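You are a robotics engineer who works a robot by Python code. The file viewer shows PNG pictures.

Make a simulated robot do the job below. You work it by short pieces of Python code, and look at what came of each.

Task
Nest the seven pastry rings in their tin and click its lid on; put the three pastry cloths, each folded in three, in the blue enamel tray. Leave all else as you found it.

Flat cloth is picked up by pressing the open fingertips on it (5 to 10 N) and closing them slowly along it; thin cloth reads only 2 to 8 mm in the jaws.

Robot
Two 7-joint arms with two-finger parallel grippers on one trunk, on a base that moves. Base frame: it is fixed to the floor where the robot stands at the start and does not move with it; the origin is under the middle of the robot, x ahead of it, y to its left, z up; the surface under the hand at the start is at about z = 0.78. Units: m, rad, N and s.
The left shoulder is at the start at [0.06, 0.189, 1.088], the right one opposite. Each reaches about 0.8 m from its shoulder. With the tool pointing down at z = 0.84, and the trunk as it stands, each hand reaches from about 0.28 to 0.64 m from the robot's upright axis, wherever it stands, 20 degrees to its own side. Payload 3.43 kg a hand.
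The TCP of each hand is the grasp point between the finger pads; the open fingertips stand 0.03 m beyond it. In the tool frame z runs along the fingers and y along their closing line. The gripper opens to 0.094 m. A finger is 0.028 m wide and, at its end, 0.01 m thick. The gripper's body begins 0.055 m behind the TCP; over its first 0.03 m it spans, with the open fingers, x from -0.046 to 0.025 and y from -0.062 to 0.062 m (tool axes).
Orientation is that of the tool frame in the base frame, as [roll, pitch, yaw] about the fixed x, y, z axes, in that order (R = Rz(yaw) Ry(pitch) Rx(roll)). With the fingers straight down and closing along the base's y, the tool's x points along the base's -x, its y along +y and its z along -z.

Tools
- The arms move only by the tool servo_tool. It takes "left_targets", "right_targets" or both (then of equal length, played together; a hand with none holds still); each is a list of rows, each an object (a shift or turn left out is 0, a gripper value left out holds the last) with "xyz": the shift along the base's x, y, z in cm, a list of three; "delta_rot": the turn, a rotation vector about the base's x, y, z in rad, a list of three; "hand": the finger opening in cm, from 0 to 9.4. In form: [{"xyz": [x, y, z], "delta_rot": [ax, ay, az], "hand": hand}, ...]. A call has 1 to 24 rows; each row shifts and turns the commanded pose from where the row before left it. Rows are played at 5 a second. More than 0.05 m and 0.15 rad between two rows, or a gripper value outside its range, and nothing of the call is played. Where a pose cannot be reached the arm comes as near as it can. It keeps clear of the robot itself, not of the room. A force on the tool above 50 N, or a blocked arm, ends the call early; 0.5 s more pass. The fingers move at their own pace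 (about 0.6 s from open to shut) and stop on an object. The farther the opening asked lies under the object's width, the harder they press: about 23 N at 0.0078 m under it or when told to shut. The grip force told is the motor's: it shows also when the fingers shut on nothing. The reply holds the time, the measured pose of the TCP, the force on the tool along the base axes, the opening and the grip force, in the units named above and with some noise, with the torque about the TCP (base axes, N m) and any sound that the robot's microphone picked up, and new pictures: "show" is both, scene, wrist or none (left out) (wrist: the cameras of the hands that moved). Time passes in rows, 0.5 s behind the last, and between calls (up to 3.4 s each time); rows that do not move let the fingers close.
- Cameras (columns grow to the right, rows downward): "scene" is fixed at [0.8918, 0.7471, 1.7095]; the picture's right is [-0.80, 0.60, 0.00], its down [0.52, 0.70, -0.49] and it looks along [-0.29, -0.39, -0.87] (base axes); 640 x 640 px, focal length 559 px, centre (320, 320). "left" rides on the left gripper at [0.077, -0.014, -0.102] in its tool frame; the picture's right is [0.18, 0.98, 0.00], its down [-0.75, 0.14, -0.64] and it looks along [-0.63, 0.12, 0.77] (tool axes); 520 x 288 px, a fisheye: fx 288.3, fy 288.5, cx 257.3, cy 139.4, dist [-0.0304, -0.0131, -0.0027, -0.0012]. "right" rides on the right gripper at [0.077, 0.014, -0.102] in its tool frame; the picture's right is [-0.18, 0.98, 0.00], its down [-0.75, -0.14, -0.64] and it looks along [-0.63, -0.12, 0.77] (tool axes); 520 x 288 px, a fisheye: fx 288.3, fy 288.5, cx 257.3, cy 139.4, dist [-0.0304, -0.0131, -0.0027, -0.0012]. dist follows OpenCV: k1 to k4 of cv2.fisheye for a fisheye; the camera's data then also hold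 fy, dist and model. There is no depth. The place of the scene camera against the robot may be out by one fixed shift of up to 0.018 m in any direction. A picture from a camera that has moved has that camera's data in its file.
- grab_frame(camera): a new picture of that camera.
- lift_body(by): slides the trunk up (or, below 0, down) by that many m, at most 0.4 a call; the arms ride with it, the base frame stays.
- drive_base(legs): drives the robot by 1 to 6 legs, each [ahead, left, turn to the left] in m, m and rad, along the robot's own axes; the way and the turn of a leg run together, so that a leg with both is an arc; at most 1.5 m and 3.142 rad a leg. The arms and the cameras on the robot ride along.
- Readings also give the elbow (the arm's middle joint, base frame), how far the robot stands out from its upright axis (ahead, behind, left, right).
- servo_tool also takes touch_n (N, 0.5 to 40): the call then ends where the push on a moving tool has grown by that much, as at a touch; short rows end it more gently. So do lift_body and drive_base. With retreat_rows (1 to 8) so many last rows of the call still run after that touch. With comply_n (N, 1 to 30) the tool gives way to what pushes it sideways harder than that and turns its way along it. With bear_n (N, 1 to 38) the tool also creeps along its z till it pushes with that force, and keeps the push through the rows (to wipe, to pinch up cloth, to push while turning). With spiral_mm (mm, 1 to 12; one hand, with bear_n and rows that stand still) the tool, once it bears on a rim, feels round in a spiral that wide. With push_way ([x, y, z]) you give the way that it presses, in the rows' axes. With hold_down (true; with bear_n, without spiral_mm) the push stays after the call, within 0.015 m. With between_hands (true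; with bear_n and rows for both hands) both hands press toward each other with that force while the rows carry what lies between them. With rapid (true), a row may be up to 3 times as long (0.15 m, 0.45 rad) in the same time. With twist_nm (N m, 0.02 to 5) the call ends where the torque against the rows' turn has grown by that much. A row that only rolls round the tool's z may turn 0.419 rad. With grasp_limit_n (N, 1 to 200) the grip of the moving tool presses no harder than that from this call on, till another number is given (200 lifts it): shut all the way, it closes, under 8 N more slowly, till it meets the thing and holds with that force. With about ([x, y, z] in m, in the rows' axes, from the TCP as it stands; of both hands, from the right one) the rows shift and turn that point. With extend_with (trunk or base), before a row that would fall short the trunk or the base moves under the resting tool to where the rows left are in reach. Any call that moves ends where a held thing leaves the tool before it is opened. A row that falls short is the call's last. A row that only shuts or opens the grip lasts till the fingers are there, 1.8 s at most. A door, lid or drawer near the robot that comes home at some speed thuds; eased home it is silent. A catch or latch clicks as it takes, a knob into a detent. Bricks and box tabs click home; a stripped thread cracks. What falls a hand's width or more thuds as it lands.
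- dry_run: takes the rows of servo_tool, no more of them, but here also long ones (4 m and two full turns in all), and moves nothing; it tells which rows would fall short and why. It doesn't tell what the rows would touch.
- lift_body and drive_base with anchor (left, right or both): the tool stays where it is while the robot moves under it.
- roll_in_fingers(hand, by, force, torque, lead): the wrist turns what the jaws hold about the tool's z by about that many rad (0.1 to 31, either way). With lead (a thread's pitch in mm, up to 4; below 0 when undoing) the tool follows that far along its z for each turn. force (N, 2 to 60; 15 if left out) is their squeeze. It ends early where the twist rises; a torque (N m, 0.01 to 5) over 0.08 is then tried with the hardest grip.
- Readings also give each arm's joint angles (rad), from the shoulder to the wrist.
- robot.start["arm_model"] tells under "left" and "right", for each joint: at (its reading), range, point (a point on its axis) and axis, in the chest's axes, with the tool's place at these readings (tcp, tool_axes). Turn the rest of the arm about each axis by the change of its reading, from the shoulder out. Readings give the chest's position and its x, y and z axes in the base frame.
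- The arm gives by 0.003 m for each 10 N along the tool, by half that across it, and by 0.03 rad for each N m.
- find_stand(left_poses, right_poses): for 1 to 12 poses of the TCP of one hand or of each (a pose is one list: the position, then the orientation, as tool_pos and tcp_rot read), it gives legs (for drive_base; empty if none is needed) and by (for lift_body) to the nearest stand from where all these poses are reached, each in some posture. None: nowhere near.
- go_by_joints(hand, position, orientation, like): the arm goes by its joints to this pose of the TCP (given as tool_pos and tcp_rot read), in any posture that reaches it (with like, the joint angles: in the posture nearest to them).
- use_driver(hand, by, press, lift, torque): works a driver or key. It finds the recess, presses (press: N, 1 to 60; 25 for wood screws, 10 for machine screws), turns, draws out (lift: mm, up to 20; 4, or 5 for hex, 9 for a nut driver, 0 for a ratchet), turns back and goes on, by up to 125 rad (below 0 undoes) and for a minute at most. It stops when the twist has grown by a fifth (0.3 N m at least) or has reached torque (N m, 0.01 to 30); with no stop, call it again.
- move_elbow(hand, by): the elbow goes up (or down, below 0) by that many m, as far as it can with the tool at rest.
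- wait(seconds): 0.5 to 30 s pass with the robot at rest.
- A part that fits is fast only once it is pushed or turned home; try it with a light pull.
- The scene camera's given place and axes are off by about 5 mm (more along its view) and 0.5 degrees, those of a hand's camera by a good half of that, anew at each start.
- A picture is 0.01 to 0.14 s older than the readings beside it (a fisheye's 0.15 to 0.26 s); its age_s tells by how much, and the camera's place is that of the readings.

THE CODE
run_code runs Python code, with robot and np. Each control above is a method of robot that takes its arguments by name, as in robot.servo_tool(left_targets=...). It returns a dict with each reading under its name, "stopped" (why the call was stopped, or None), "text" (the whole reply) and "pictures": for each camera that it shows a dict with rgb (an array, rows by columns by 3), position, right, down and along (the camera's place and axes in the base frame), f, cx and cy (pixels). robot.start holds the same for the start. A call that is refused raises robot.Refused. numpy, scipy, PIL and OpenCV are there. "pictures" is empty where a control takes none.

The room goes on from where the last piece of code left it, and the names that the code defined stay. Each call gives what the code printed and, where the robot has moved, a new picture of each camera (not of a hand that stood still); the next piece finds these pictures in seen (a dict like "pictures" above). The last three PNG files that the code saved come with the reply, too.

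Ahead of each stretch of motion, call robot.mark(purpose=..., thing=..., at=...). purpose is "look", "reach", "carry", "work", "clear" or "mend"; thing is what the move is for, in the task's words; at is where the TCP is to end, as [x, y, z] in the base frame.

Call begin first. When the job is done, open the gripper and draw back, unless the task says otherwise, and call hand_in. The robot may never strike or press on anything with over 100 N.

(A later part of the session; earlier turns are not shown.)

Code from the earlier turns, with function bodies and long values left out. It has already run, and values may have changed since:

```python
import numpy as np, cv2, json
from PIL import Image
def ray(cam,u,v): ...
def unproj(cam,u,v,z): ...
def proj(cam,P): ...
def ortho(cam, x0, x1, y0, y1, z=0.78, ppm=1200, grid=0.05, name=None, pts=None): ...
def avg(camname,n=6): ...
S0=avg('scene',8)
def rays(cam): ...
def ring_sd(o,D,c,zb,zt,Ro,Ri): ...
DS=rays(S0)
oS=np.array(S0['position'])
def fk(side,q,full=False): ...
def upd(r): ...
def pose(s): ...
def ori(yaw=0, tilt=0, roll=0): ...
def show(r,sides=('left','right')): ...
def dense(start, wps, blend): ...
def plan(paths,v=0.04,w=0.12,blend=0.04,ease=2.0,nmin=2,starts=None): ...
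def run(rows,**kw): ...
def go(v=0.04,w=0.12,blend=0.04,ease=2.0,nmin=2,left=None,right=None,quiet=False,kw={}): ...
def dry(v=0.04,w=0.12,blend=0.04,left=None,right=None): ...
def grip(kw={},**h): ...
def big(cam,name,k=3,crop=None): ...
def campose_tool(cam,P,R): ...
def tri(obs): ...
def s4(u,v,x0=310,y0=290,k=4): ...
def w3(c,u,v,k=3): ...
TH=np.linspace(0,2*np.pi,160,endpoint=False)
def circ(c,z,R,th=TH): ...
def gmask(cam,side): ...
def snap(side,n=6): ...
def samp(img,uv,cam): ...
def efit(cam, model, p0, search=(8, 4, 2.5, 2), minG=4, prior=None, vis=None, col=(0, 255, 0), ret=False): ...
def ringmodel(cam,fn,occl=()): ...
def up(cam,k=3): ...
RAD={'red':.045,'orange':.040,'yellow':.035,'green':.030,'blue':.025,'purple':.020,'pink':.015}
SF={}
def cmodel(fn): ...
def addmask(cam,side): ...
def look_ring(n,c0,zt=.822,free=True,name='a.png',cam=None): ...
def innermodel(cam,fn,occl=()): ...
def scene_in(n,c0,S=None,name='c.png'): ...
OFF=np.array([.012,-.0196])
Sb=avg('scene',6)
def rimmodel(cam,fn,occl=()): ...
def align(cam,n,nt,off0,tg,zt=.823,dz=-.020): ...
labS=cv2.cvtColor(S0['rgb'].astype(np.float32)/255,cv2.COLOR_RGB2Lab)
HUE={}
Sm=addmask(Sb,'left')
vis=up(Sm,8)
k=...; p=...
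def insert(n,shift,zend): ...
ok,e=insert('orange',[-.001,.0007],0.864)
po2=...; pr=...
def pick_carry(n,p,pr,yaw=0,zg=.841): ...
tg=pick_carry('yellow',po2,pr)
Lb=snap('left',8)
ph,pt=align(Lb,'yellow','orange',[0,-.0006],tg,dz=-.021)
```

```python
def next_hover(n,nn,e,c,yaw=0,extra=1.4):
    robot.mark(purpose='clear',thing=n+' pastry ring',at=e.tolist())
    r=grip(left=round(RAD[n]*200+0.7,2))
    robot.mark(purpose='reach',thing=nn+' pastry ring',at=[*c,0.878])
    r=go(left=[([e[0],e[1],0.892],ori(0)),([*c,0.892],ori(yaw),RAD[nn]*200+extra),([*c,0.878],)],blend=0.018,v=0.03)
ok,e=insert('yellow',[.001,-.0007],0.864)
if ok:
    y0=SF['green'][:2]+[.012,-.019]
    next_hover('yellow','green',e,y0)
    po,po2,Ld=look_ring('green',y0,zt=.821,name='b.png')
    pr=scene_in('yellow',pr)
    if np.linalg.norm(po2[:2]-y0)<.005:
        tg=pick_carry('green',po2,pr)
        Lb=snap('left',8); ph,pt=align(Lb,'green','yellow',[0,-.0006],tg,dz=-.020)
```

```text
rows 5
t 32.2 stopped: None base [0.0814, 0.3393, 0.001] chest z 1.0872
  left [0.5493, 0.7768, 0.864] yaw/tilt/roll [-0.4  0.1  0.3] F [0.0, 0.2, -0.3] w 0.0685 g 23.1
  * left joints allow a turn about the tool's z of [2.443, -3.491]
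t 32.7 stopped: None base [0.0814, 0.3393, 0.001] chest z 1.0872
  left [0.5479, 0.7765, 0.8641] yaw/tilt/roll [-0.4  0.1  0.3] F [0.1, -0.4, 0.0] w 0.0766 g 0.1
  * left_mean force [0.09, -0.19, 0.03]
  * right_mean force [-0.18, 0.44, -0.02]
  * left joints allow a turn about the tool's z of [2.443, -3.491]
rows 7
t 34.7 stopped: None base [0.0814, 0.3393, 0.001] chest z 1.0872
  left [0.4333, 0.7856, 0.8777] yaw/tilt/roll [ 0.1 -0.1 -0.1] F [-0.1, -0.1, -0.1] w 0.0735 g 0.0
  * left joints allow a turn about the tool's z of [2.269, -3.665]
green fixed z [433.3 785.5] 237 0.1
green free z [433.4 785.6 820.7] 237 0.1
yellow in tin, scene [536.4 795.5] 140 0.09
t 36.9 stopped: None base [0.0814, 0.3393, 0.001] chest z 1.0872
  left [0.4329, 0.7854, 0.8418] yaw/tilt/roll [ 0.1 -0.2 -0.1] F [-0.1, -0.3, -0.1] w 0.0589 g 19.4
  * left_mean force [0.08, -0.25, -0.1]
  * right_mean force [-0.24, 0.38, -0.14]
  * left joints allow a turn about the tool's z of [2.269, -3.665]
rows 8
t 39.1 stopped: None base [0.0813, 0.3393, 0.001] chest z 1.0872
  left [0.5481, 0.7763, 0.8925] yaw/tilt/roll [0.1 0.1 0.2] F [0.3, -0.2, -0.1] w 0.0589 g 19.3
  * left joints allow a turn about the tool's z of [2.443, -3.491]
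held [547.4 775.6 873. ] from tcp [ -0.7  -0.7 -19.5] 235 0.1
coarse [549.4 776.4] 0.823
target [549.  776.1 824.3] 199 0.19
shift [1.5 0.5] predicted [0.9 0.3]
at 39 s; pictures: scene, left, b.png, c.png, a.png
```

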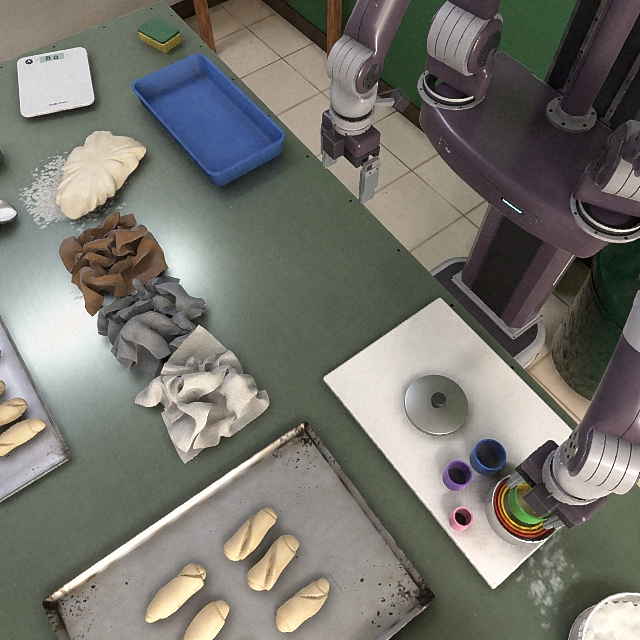

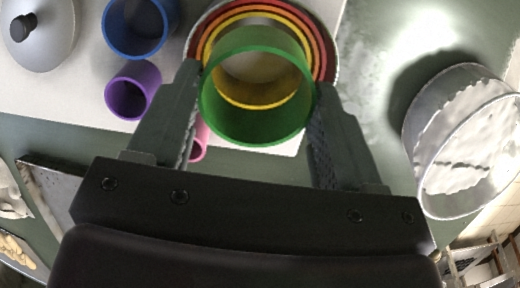

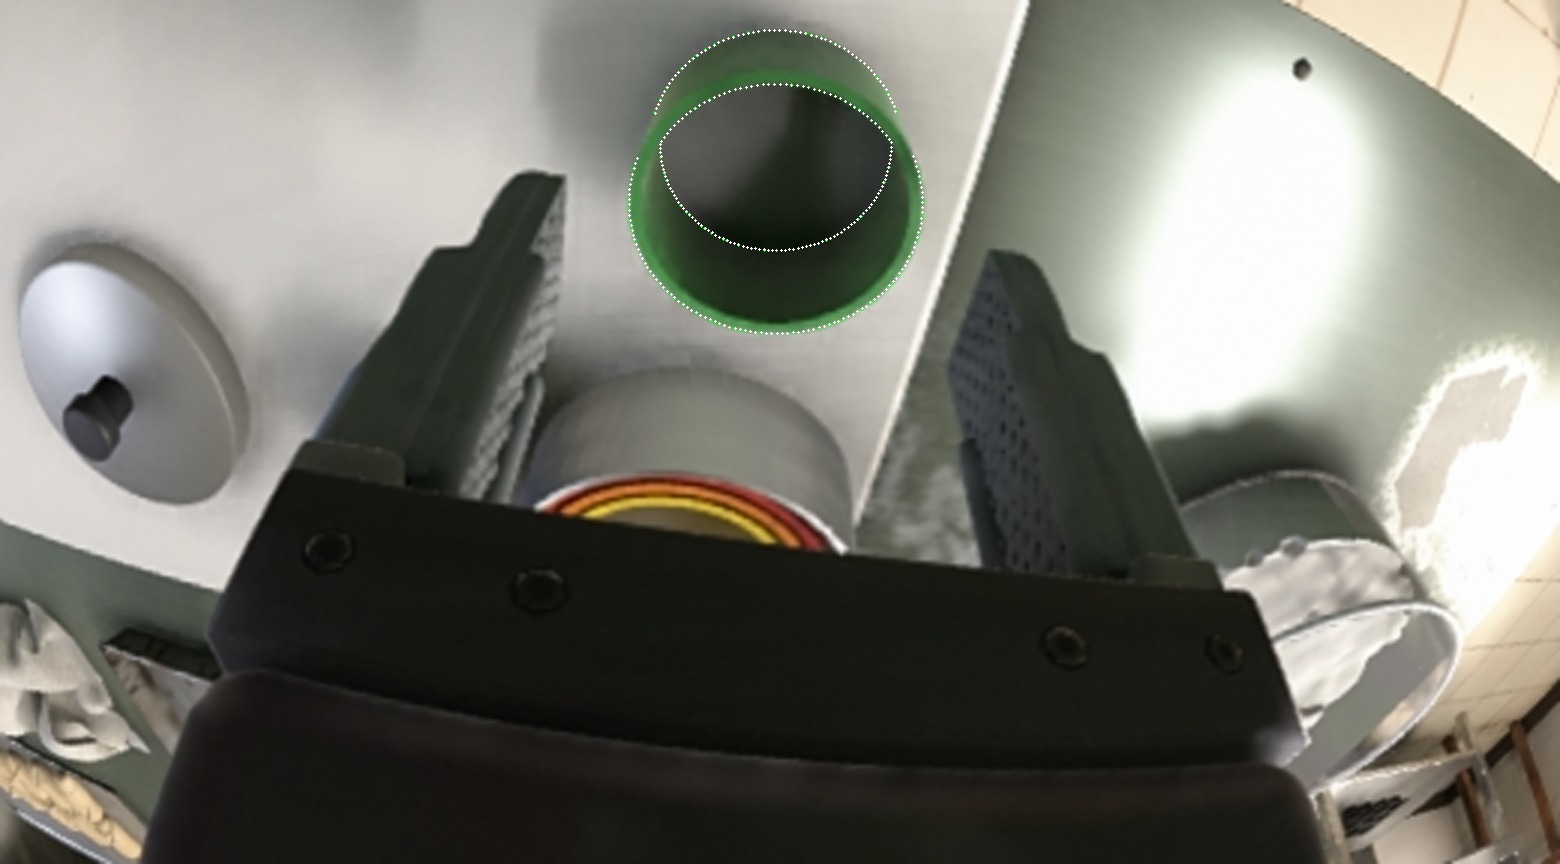

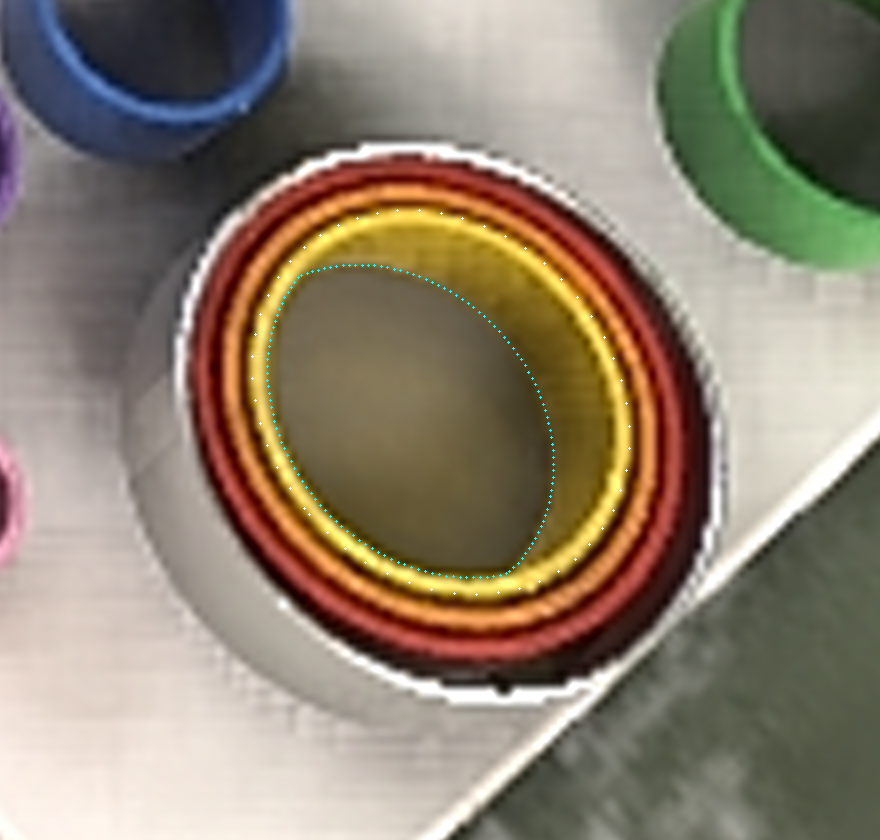

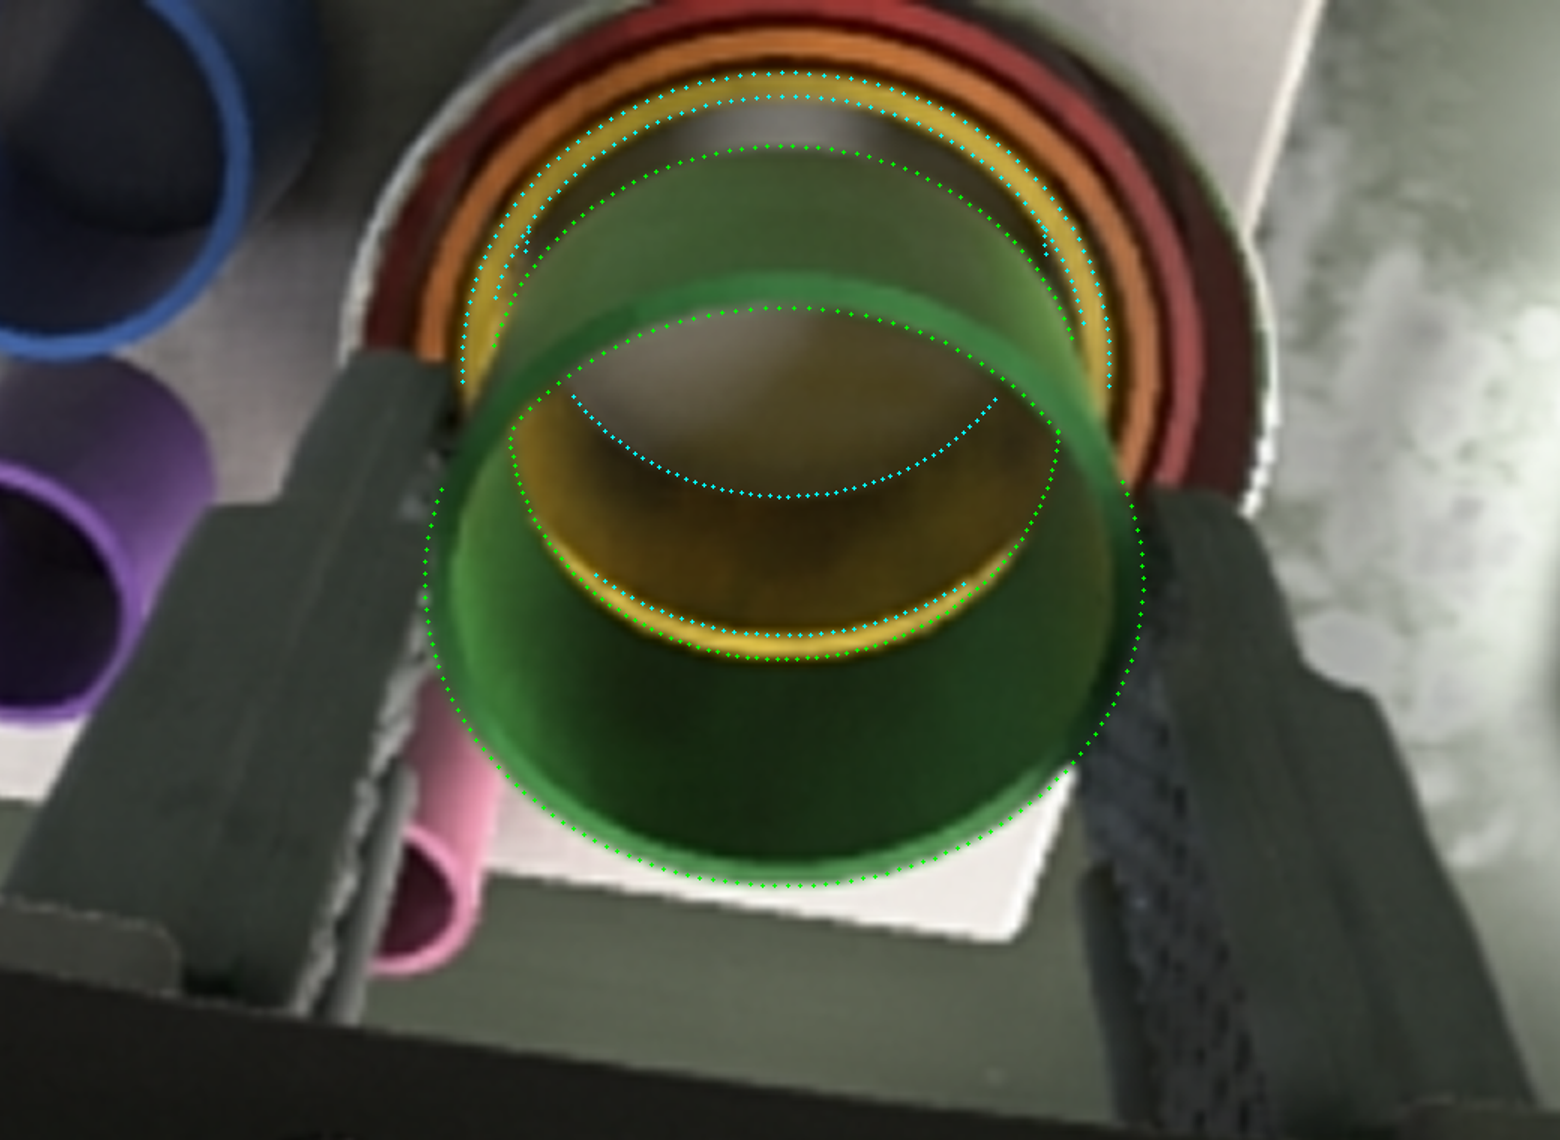

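```python
ok,e=insert('green',[.001,.0003],0.863)
if ok:
    y0=SF['blue'][:2]+[.011,-.016]
    next_hover('green','blue',e,y0,yaw=43,extra=1.0)
    po,po2,Ld=look_ring('blue',y0,zt=.822,name='b.png')
    pr=scene_in('green',pr)
```

```text
rows 5
t 40.7 stopped: None base [0.0814, 0.3393, 0.001] chest z 1.0872
  left [0.5493, 0.7768, 0.8638] yaw/tilt/roll [-0.   0.1  0.3] F [-0.1, 0.0, -0.2] w 0.0589 g 19.5
  * left joints allow a turn about the tool's z of [2.443, -3.491]
t 41.3 stopped: None base [0.0814, 0.3393, 0.001] chest z 1.0872
  left [0.5488, 0.7773, 0.8635] yaw/tilt/roll [-0.   0.1  0.2] F [0.0, 0.1, 0.3] w 0.067 g 0.0
  * left_mean force [-0.05, -0.07, -0.03]
  * right_mean force [-0.29, 0.55, 0.03]
  * left joints allow a turn about the tool's z of [2.443, -3.491]
rows 10
t 43.7 stopped: None base [0.0814, 0.3393, 0.001] chest z 1.0872
  left [0.5339, 0.6911, 0.878] yaw/tilt/roll [43.   0.2  0.1] F [0.1, 0.1, 0.2] w 0.0601 g 0.0
  * left joints allow a turn about the tool's z of [3.316, -2.618]
blue fixed z [531.9 690.5] 248 0.46
blue free z [532.6 691.3 818.8] 248 0.1
green in tin, scene [536.5 796.1] 111 0.08
at 44 s; pictures: scene, left, b.png, c.png
```

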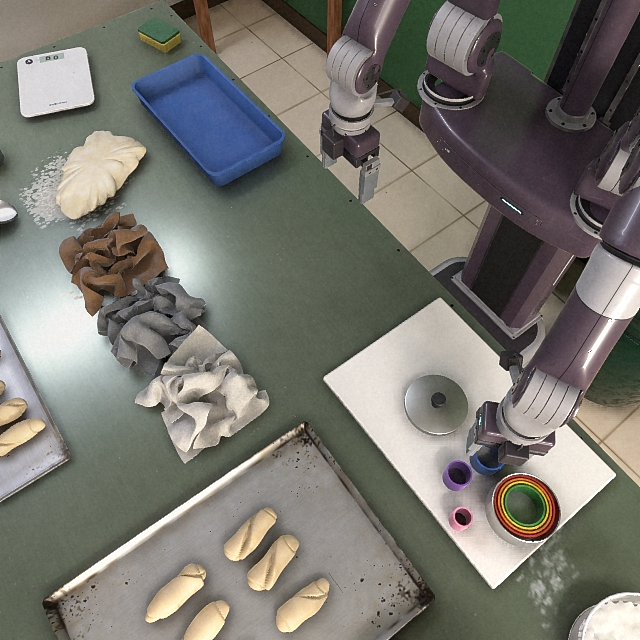

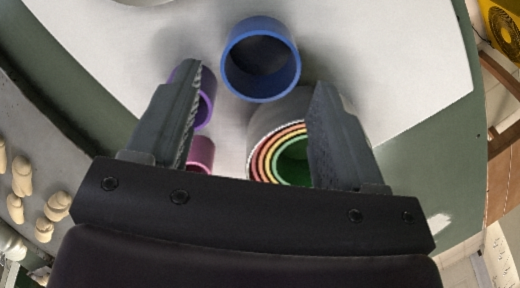

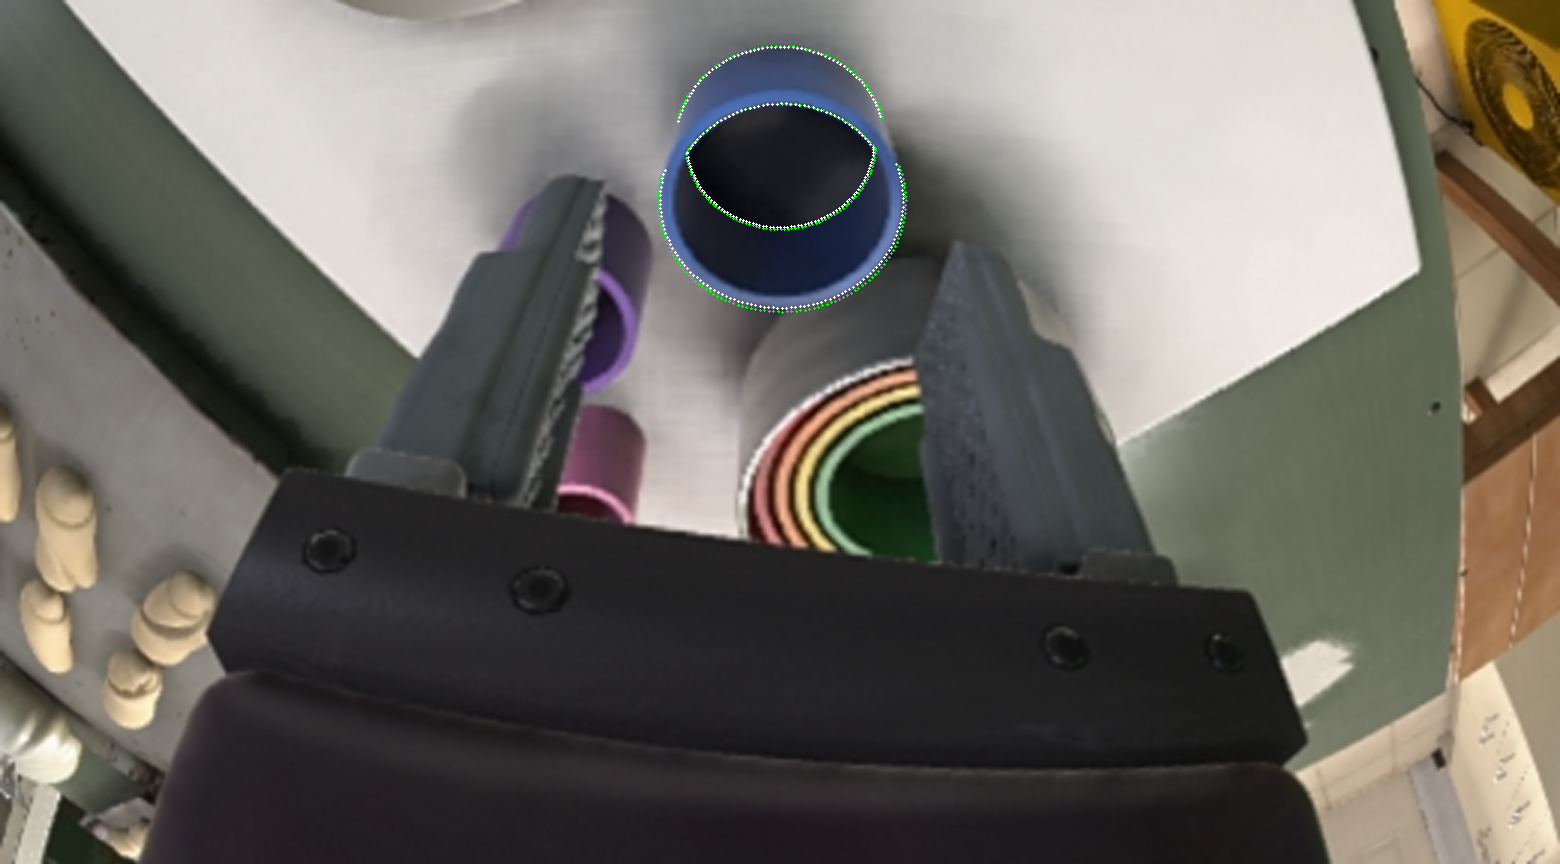

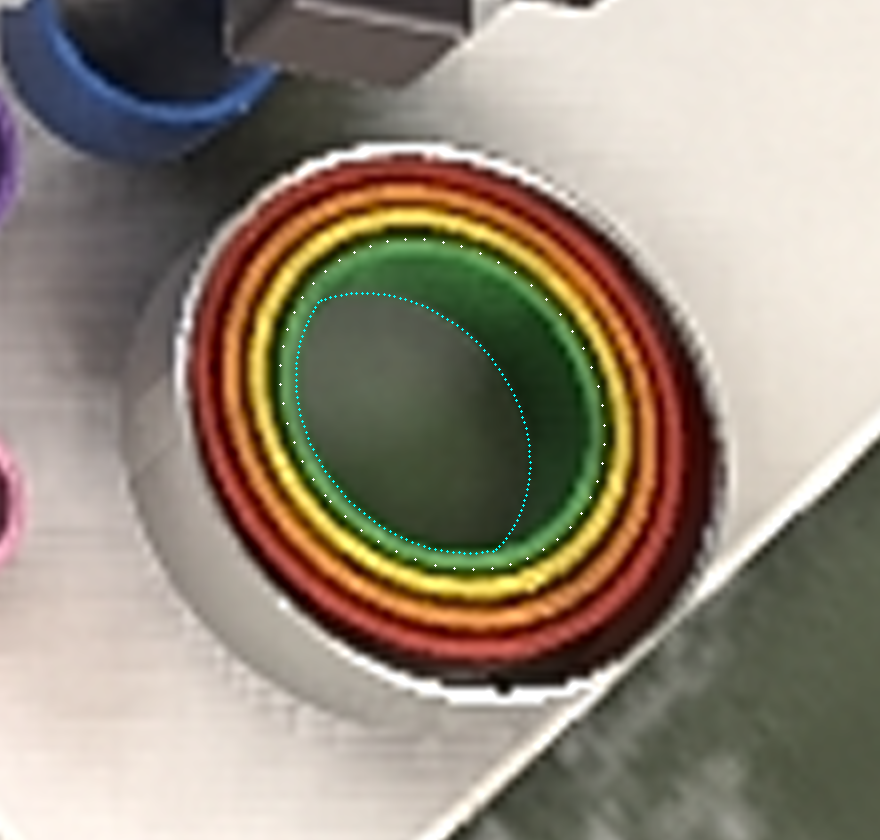

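```python
def pick_carry(n,p,pr,yaw=43,zg=.841):
    tg=pr+OFF; o=.0006*np.array([-np.sin(np.radians(yaw)),np.cos(np.radians(yaw))])
    g=np.array([*(p[:2]+o),zg]); P,R=pose('left')
    robot.mark(purpose='reach',thing=n+' pastry ring',at=g.tolist())
    r=go(left=[([g[0],g[1],P[2]-.012],ori(yaw)),(g,)],v=0.02,blend=0.008,ease=1,quiet=True)
    r=grip(left=round(RAD[n]*200-0.9,2))
    if not(abs(r['left_width']-2*RAD[n]+.001)<.004): print('bad grip'); return None
    h=np.array([*(tg+o),.893])
    robot.mark(purpose='carry',thing=n+' pastry ring',at=h.tolist())
    r=go(left=[([g[0],g[1],0.903],),([h[0],h[1],0.903],),(h,)],blend=0.015,v=0.03)
    return tg
tg=pick_carry('blue',(po+po2[:2])/2,pr)
Lb=snap('left',8); ph,pt=align(Lb,'blue','green',[0.0004,-.0004],tg,dz=-.020)
```

```text
t 45.2 stopped: None base [0.0814, 0.3393, 0.001] chest z 1.0872
  left [0.5312, 0.692, 0.8407] yaw/tilt/roll [42.9 -0.5  0.1] F [0.1, 0.1, 0.2] w 0.0487 g 17.3
  * left_mean force [-0.03, 0.07, 0.17]
  * right_mean force [-0.64, 0.68, 0.04]
  * left joints allow a turn about the tool's z of [3.316, -2.618]
rows 8
t 47.2 stopped: None base [0.0814, 0.3393, 0.001] chest z 1.0872
  left [0.5485, 0.7774, 0.893] yaw/tilt/roll [42.9 -0.3  0. ] F [0.1, 0.1, 0.0] w 0.0487 g 23.1
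  * left joints allow a turn about the tool's z of [3.142, -2.793]
held [549.2 776.2 873.4] from tcp [  0.7  -1.2 -19.6] 230 0.1
coarse [548.5 776.5] 0.8244999999999999
target [548.6 776.8 824. ] 229 0.11
shift [-0.6  0.5] predicted [-0.8  0.3]
at 47 s; pictures: scene, left, a.png
```

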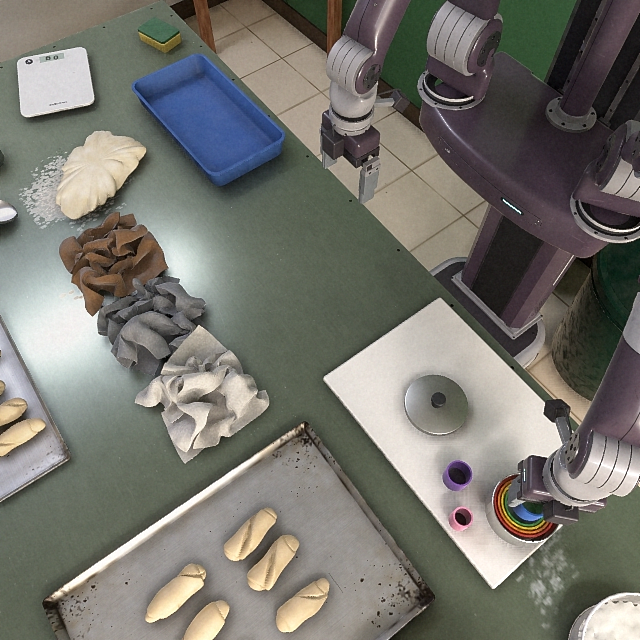

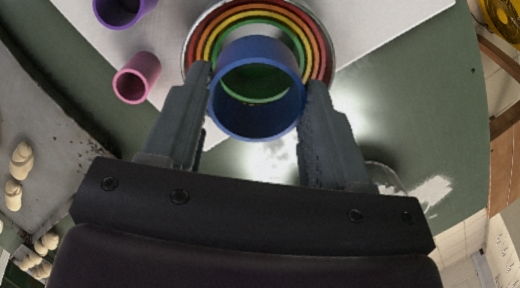

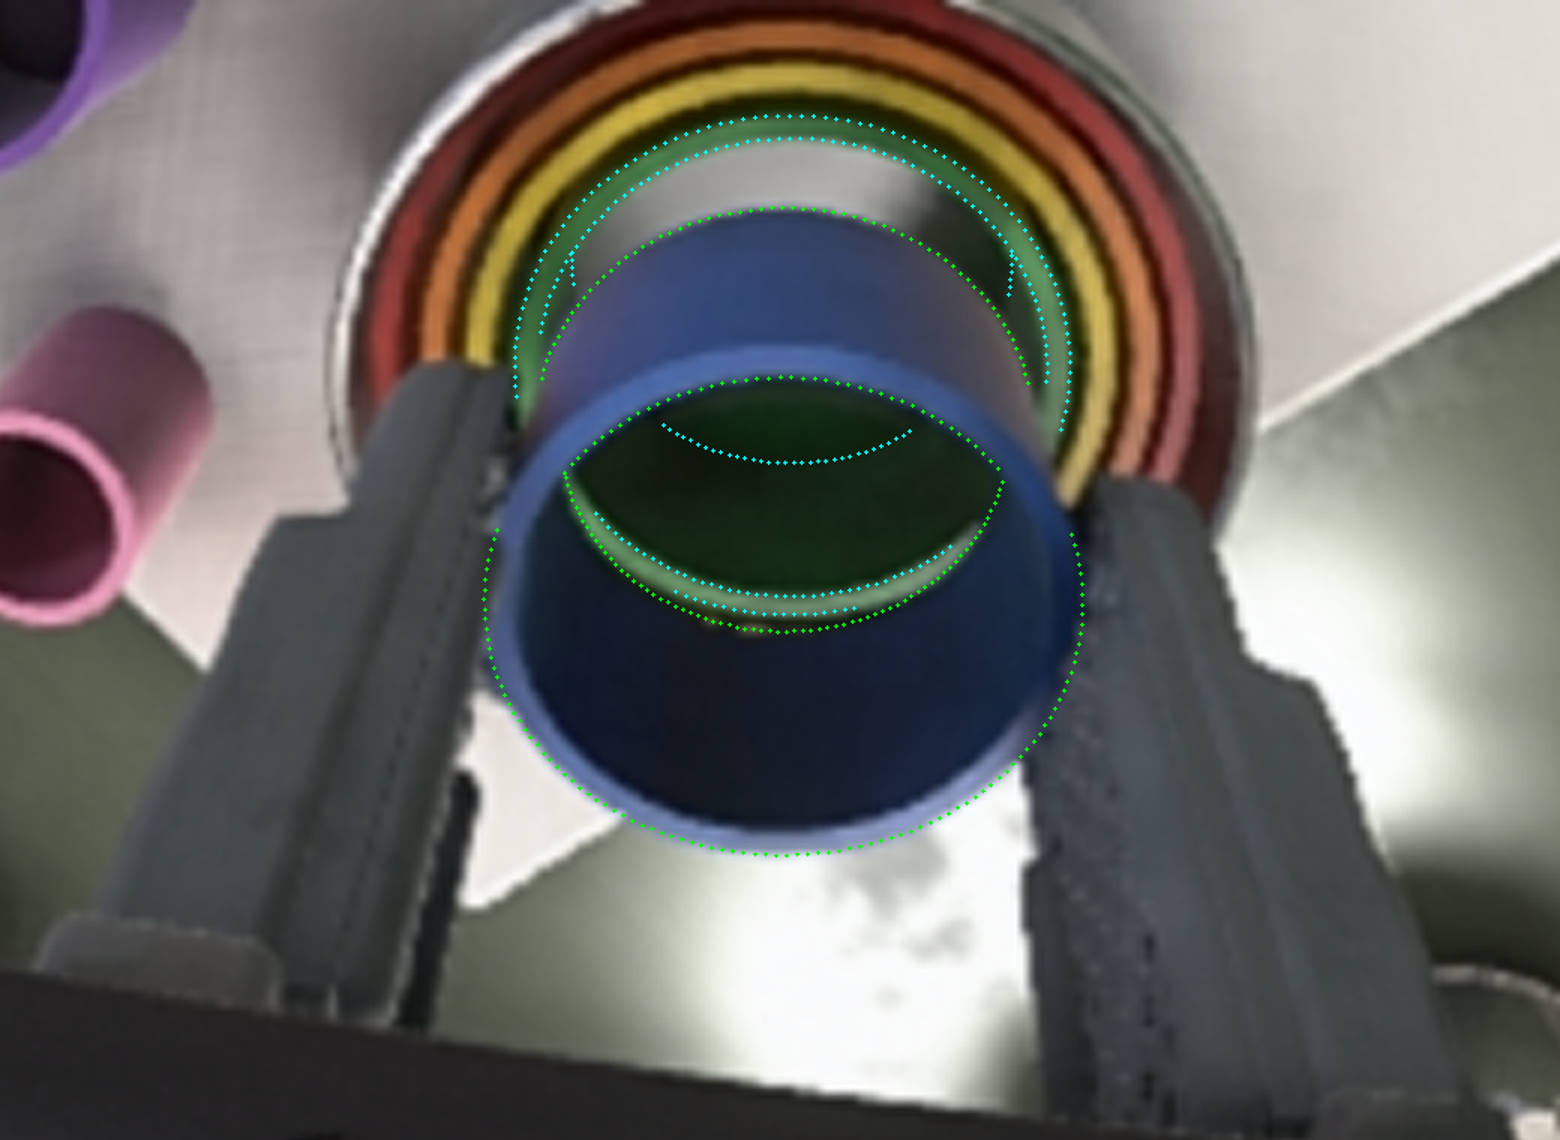

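```python
def next_hover(n,nn,e,c,yaw=43,extra=1.4):
    robot.mark(purpose='clear',thing=n+' pastry ring',at=e.tolist())
    r=grip(left=round(RAD[n]*200+0.7,2))
    robot.mark(purpose='reach',thing=nn+' pastry ring',at=[*c,0.878])
    r=go(left=[([e[0],e[1],0.886],),([*c,0.886],ori(yaw),RAD[nn]*200+extra),([*c,0.877],)],blend=0.012,v=0.03)
ok,e=insert('blue',[-.0006,.0002],0.857)
if ok:
    y0=SF['purple'][:2]+[.010,-.017]
    next_hover('blue','purple',e,y0)
    po,po2,Ld=look_ring('purple',y0,zt=.822,name='b.png')
    pr=scene_in('blue',pr)
    if np.linalg.norm(po-y0)<.005:
        tg=pick_carry('purple',(po+po2[:2])/2,pr)
        Lb=snap('left',8); ph,pt=align(Lb,'purple','blue',[0.0004,-.0004],tg,dz=-.020)
```

```text
rows 6
t 49.6 stopped: stopped in row 6 (left hand): the force on the tool changed by as much as was asked; the commanded pose now lies on the row's line, as far along as the tool got base [0.0814, 0.3393, 0.001] chest z 1.0872
  left [0.5488, 0.7773, 0.8584] yaw/tilt/roll [42.9 -0.3  0. ] F [-0.2, 0.0, 0.8] w 0.0487 g 22.6
  * left joints allow a turn about the tool's z of [3.142, -2.793]
  * stopped in row 6 (left hand) the force on the tool changed by as much as was asked; the commanded pose now lies on the row's line, as far along as the tool got
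t 50.1 stopped: None base [0.0814, 0.3393, 0.001] chest z 1.0872
  left [0.5478, 0.7771, 0.8583] yaw/tilt/roll [42.9 -0.4 -0.1] F [0.2, -0.2, 0.7] w 0.0567 g 0.3
  * left_mean force [0.11, -0.08, 0.98]
  * right_mean force [-0.64, 0.68, 0.34]
  * left joints allow a turn about the tool's z of [3.142, -2.793]
rows 7
t 51.9 stopped: None base [0.0814, 0.3393, 0.001] chest z 1.0872
  left [0.5933, 0.6834, 0.8775] yaw/tilt/roll [43.   0.1  0.2] F [0.0, -0.1, 0.4] w 0.0536 g 0.1
  * left joints allow a turn about the tool's z of [3.316, -2.443]
purple fixed z [591.7 681.8] 247 0.48
purple free z [592.6 682.9 818. ] 248 0.1
blue in tin, scene [536.9 795.8] 117 0.12
t 53.4 stopped: None base [0.0814, 0.3393, 0.001] chest z 1.0872
  left [0.5919, 0.683, 0.8408] yaw/tilt/roll [43.  -0.  -0.3] F [0.2, -0.2, 0.1] w 0.0391 g 19.5
  * left_mean force [0.22, -0.09, 0.18]
  * right_mean force [-0.43, 0.67, 0.4]
  * left joints allow a turn about the tool's z of [3.316, -2.443]
rows 8
t 55.4 stopped: None base [0.0814, 0.3392, 0.001] chest z 1.0872
  left [0.5485, 0.7772, 0.8924] yaw/tilt/roll [43.  -0.  -0.2] F [-0.1, -0.1, -0.1] w 0.0391 g 19.9
  * left joints allow a turn about the tool's z of [3.142, -2.793]
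held [549.2 775.9 873.1] from tcp [  0.7  -1.3 -19.3] 215 0.2
coarse [549.4 776.2] 0.823
target [549.3 776.3 823.4] 215 0.21
shift [0.1 0.4] predicted [-0.3  0.2]
at 55 s; pictures: scene, left, b.png, c.png, a.png
```

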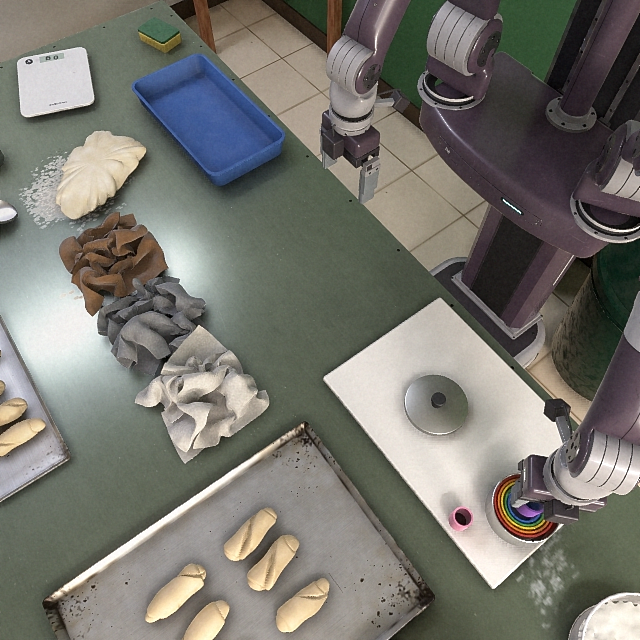

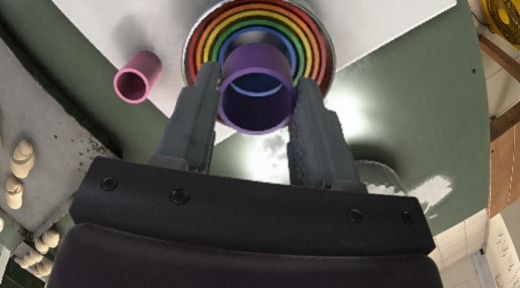

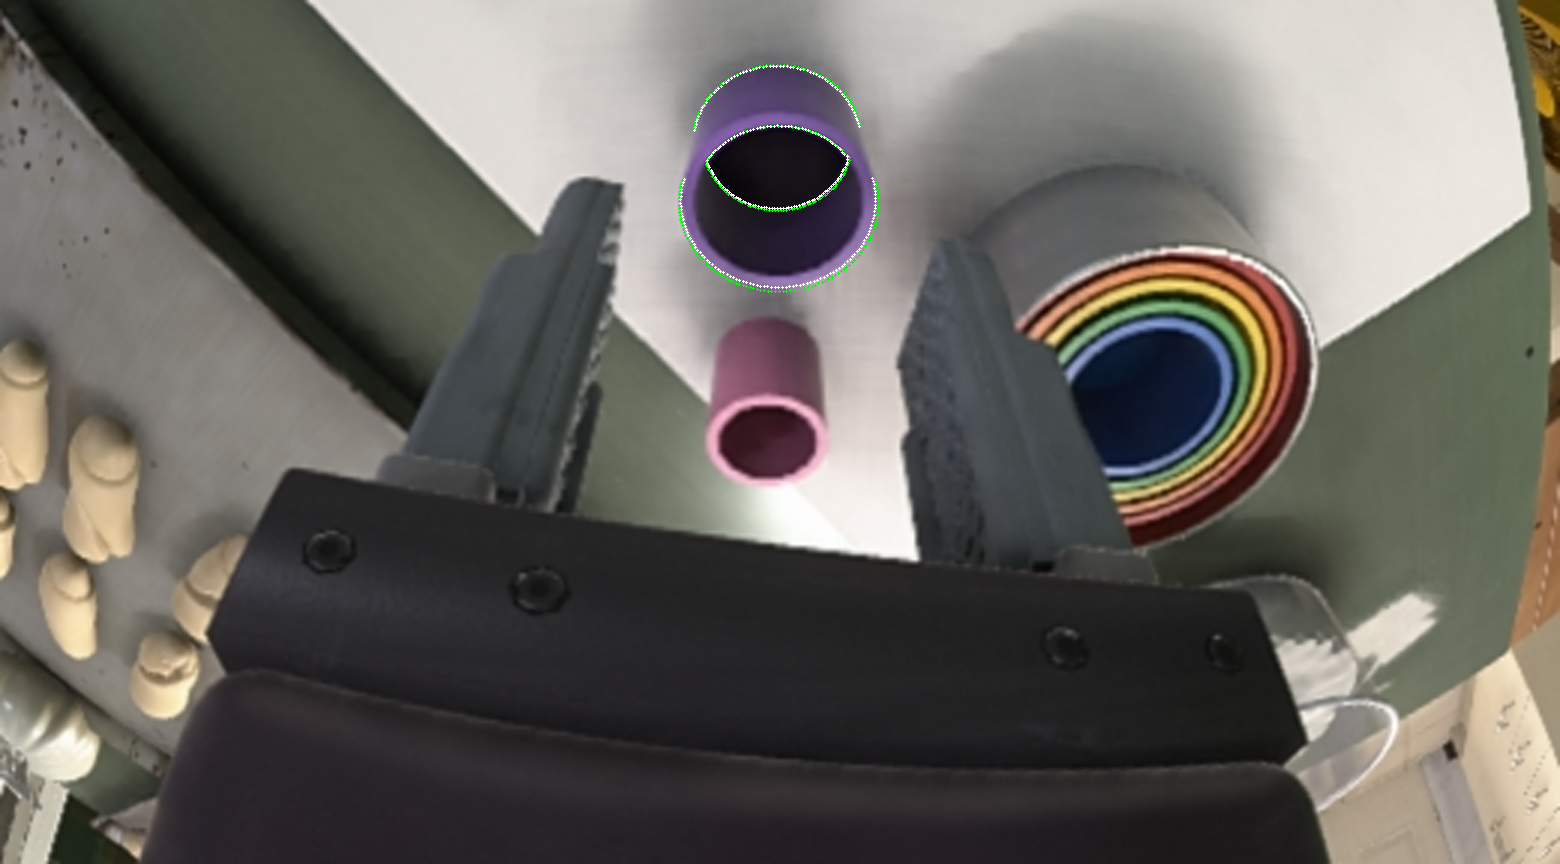

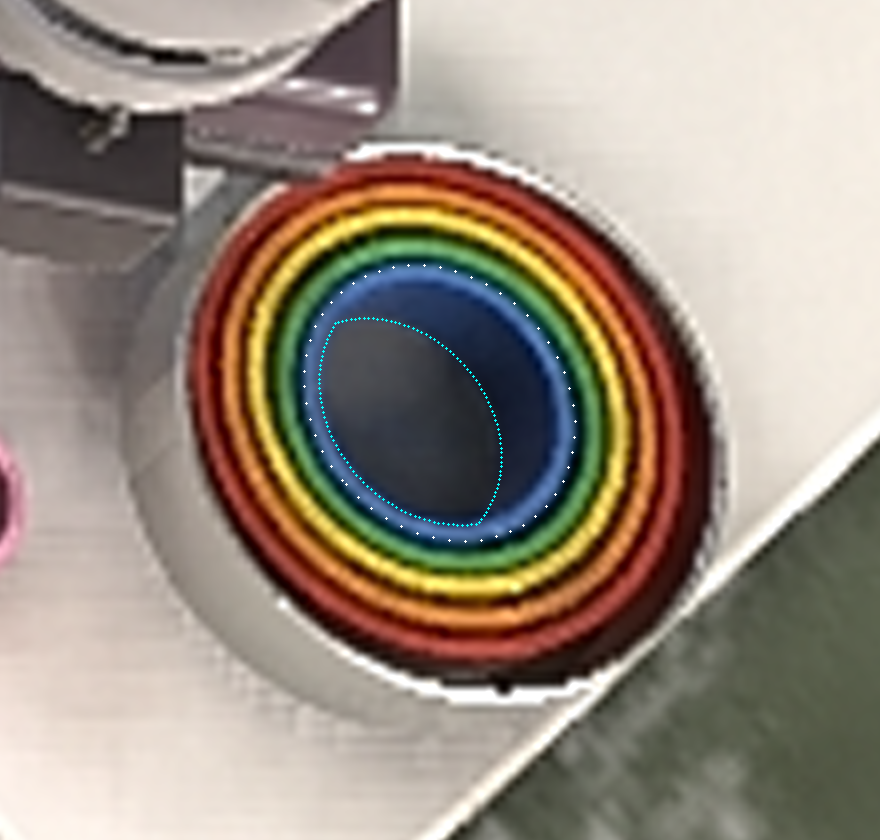

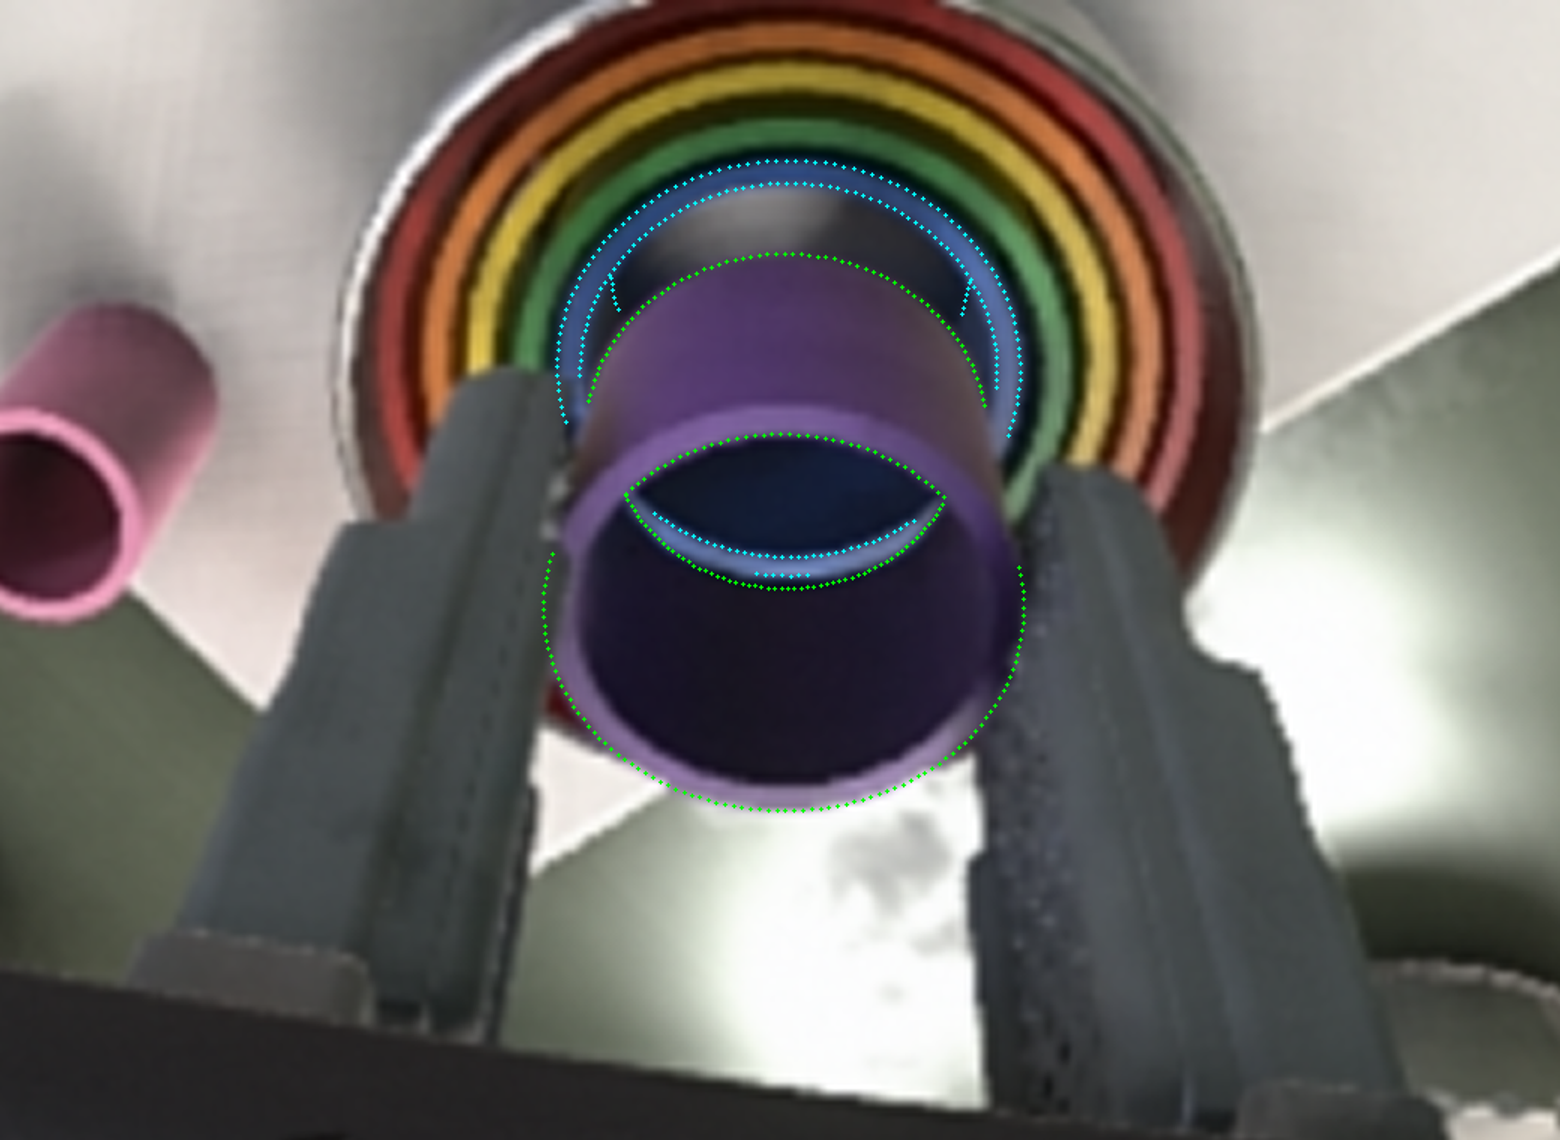

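```python
ok,e=insert('purple',[0,.0002],0.8605)
if ok:
    y0=SF['pink'][:2]+[.010,-.019]
    next_hover('purple','pink',e,y0)
    po,po2,Ld=look_ring('pink',y0,zt=.821,name='b.png')
    pr=scene_in('purple',pr)
    if np.linalg.norm(po-y0)<.006:
        tg=pick_carry('pink',(po+po2[:2])/2,pr)
        Lb=snap('left',8); ph,pt=align(Lb,'pink','purple',[0.0004,-.0004],tg,dz=-.020)
```

```text
rows 5
t 57.1 stopped: None base [0.0814, 0.3393, 0.001] chest z 1.0872
  left [0.549, 0.7773, 0.861] yaw/tilt/roll [43.  -0.  -0.3] F [0.0, -0.3, -0.3] w 0.0391 g 19.0
  * left joints allow a turn about the tool's z of [3.142, -2.793]
t 57.7 stopped: None base [0.0814, 0.3393, 0.001] chest z 1.0872
  left [0.5487, 0.777, 0.8606] yaw/tilt/roll [43.  -0.1 -0.3] F [0.3, -0.2, -0.1] w 0.0471 g 0.0
  * left_mean force [0.04, -0.28, -0.06]
  * right_mean force [-0.22, 0.67, 0.49]
  * left joints allow a turn about the tool's z of [3.142, -2.793]
rows 7
t 59.4 stopped: None base [0.0813, 0.3393, 0.001] chest z 1.0872
  left [0.635, 0.7325, 0.8772] yaw/tilt/roll [43.   0.1 -0. ] F [-0.2, 0.1, -0.1] w 0.044 g 0.1
  * left joints allow a turn about the tool's z of [3.316, -2.618]
pink fixed z [634.2 731.6] 265 0.39
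pink free z [635.2 732.9 817. ] 264 0.11
purple in tin, scene [537.6 792.4] 44 0.42
t 61.0 stopped: None base [0.0814, 0.3393, 0.001] chest z 1.0872
  left [0.6338, 0.7333, 0.8405] yaw/tilt/roll [43.   0.1 -0. ] F [0.6, -0.4, 0.3] w 0.0288 g 18.3
  * left_mean force [0.13, -0.21, 0.11]
  * right_mean force [-0.23, 0.39, 0.26]
  * left joints allow a turn about the tool's z of [3.316, -2.618]
rows 8
t 63.0 stopped: None base [0.0814, 0.3393, 0.001] chest z 1.091
  left [0.5497, 0.7729, 0.8928] yaw/tilt/roll [43. -0. -0.] F [0.0, -0.2, -0.1] w 0.0288 g 23.3
  * left joints allow a turn about the tool's z of [3.142, -2.793]
held [549.9 771.1 874.2] from tcp [  0.2  -1.8 -18.6] 165 0.1
coarse [549.6 775.3] 0.8244999999999999
target [549.8 776.1 822.6] 168 0.18
shift [-0.2  4.9] predicted [-0.3  1.6]
at 63 s; pictures: scene, left, b.png, c.png, a.png
```

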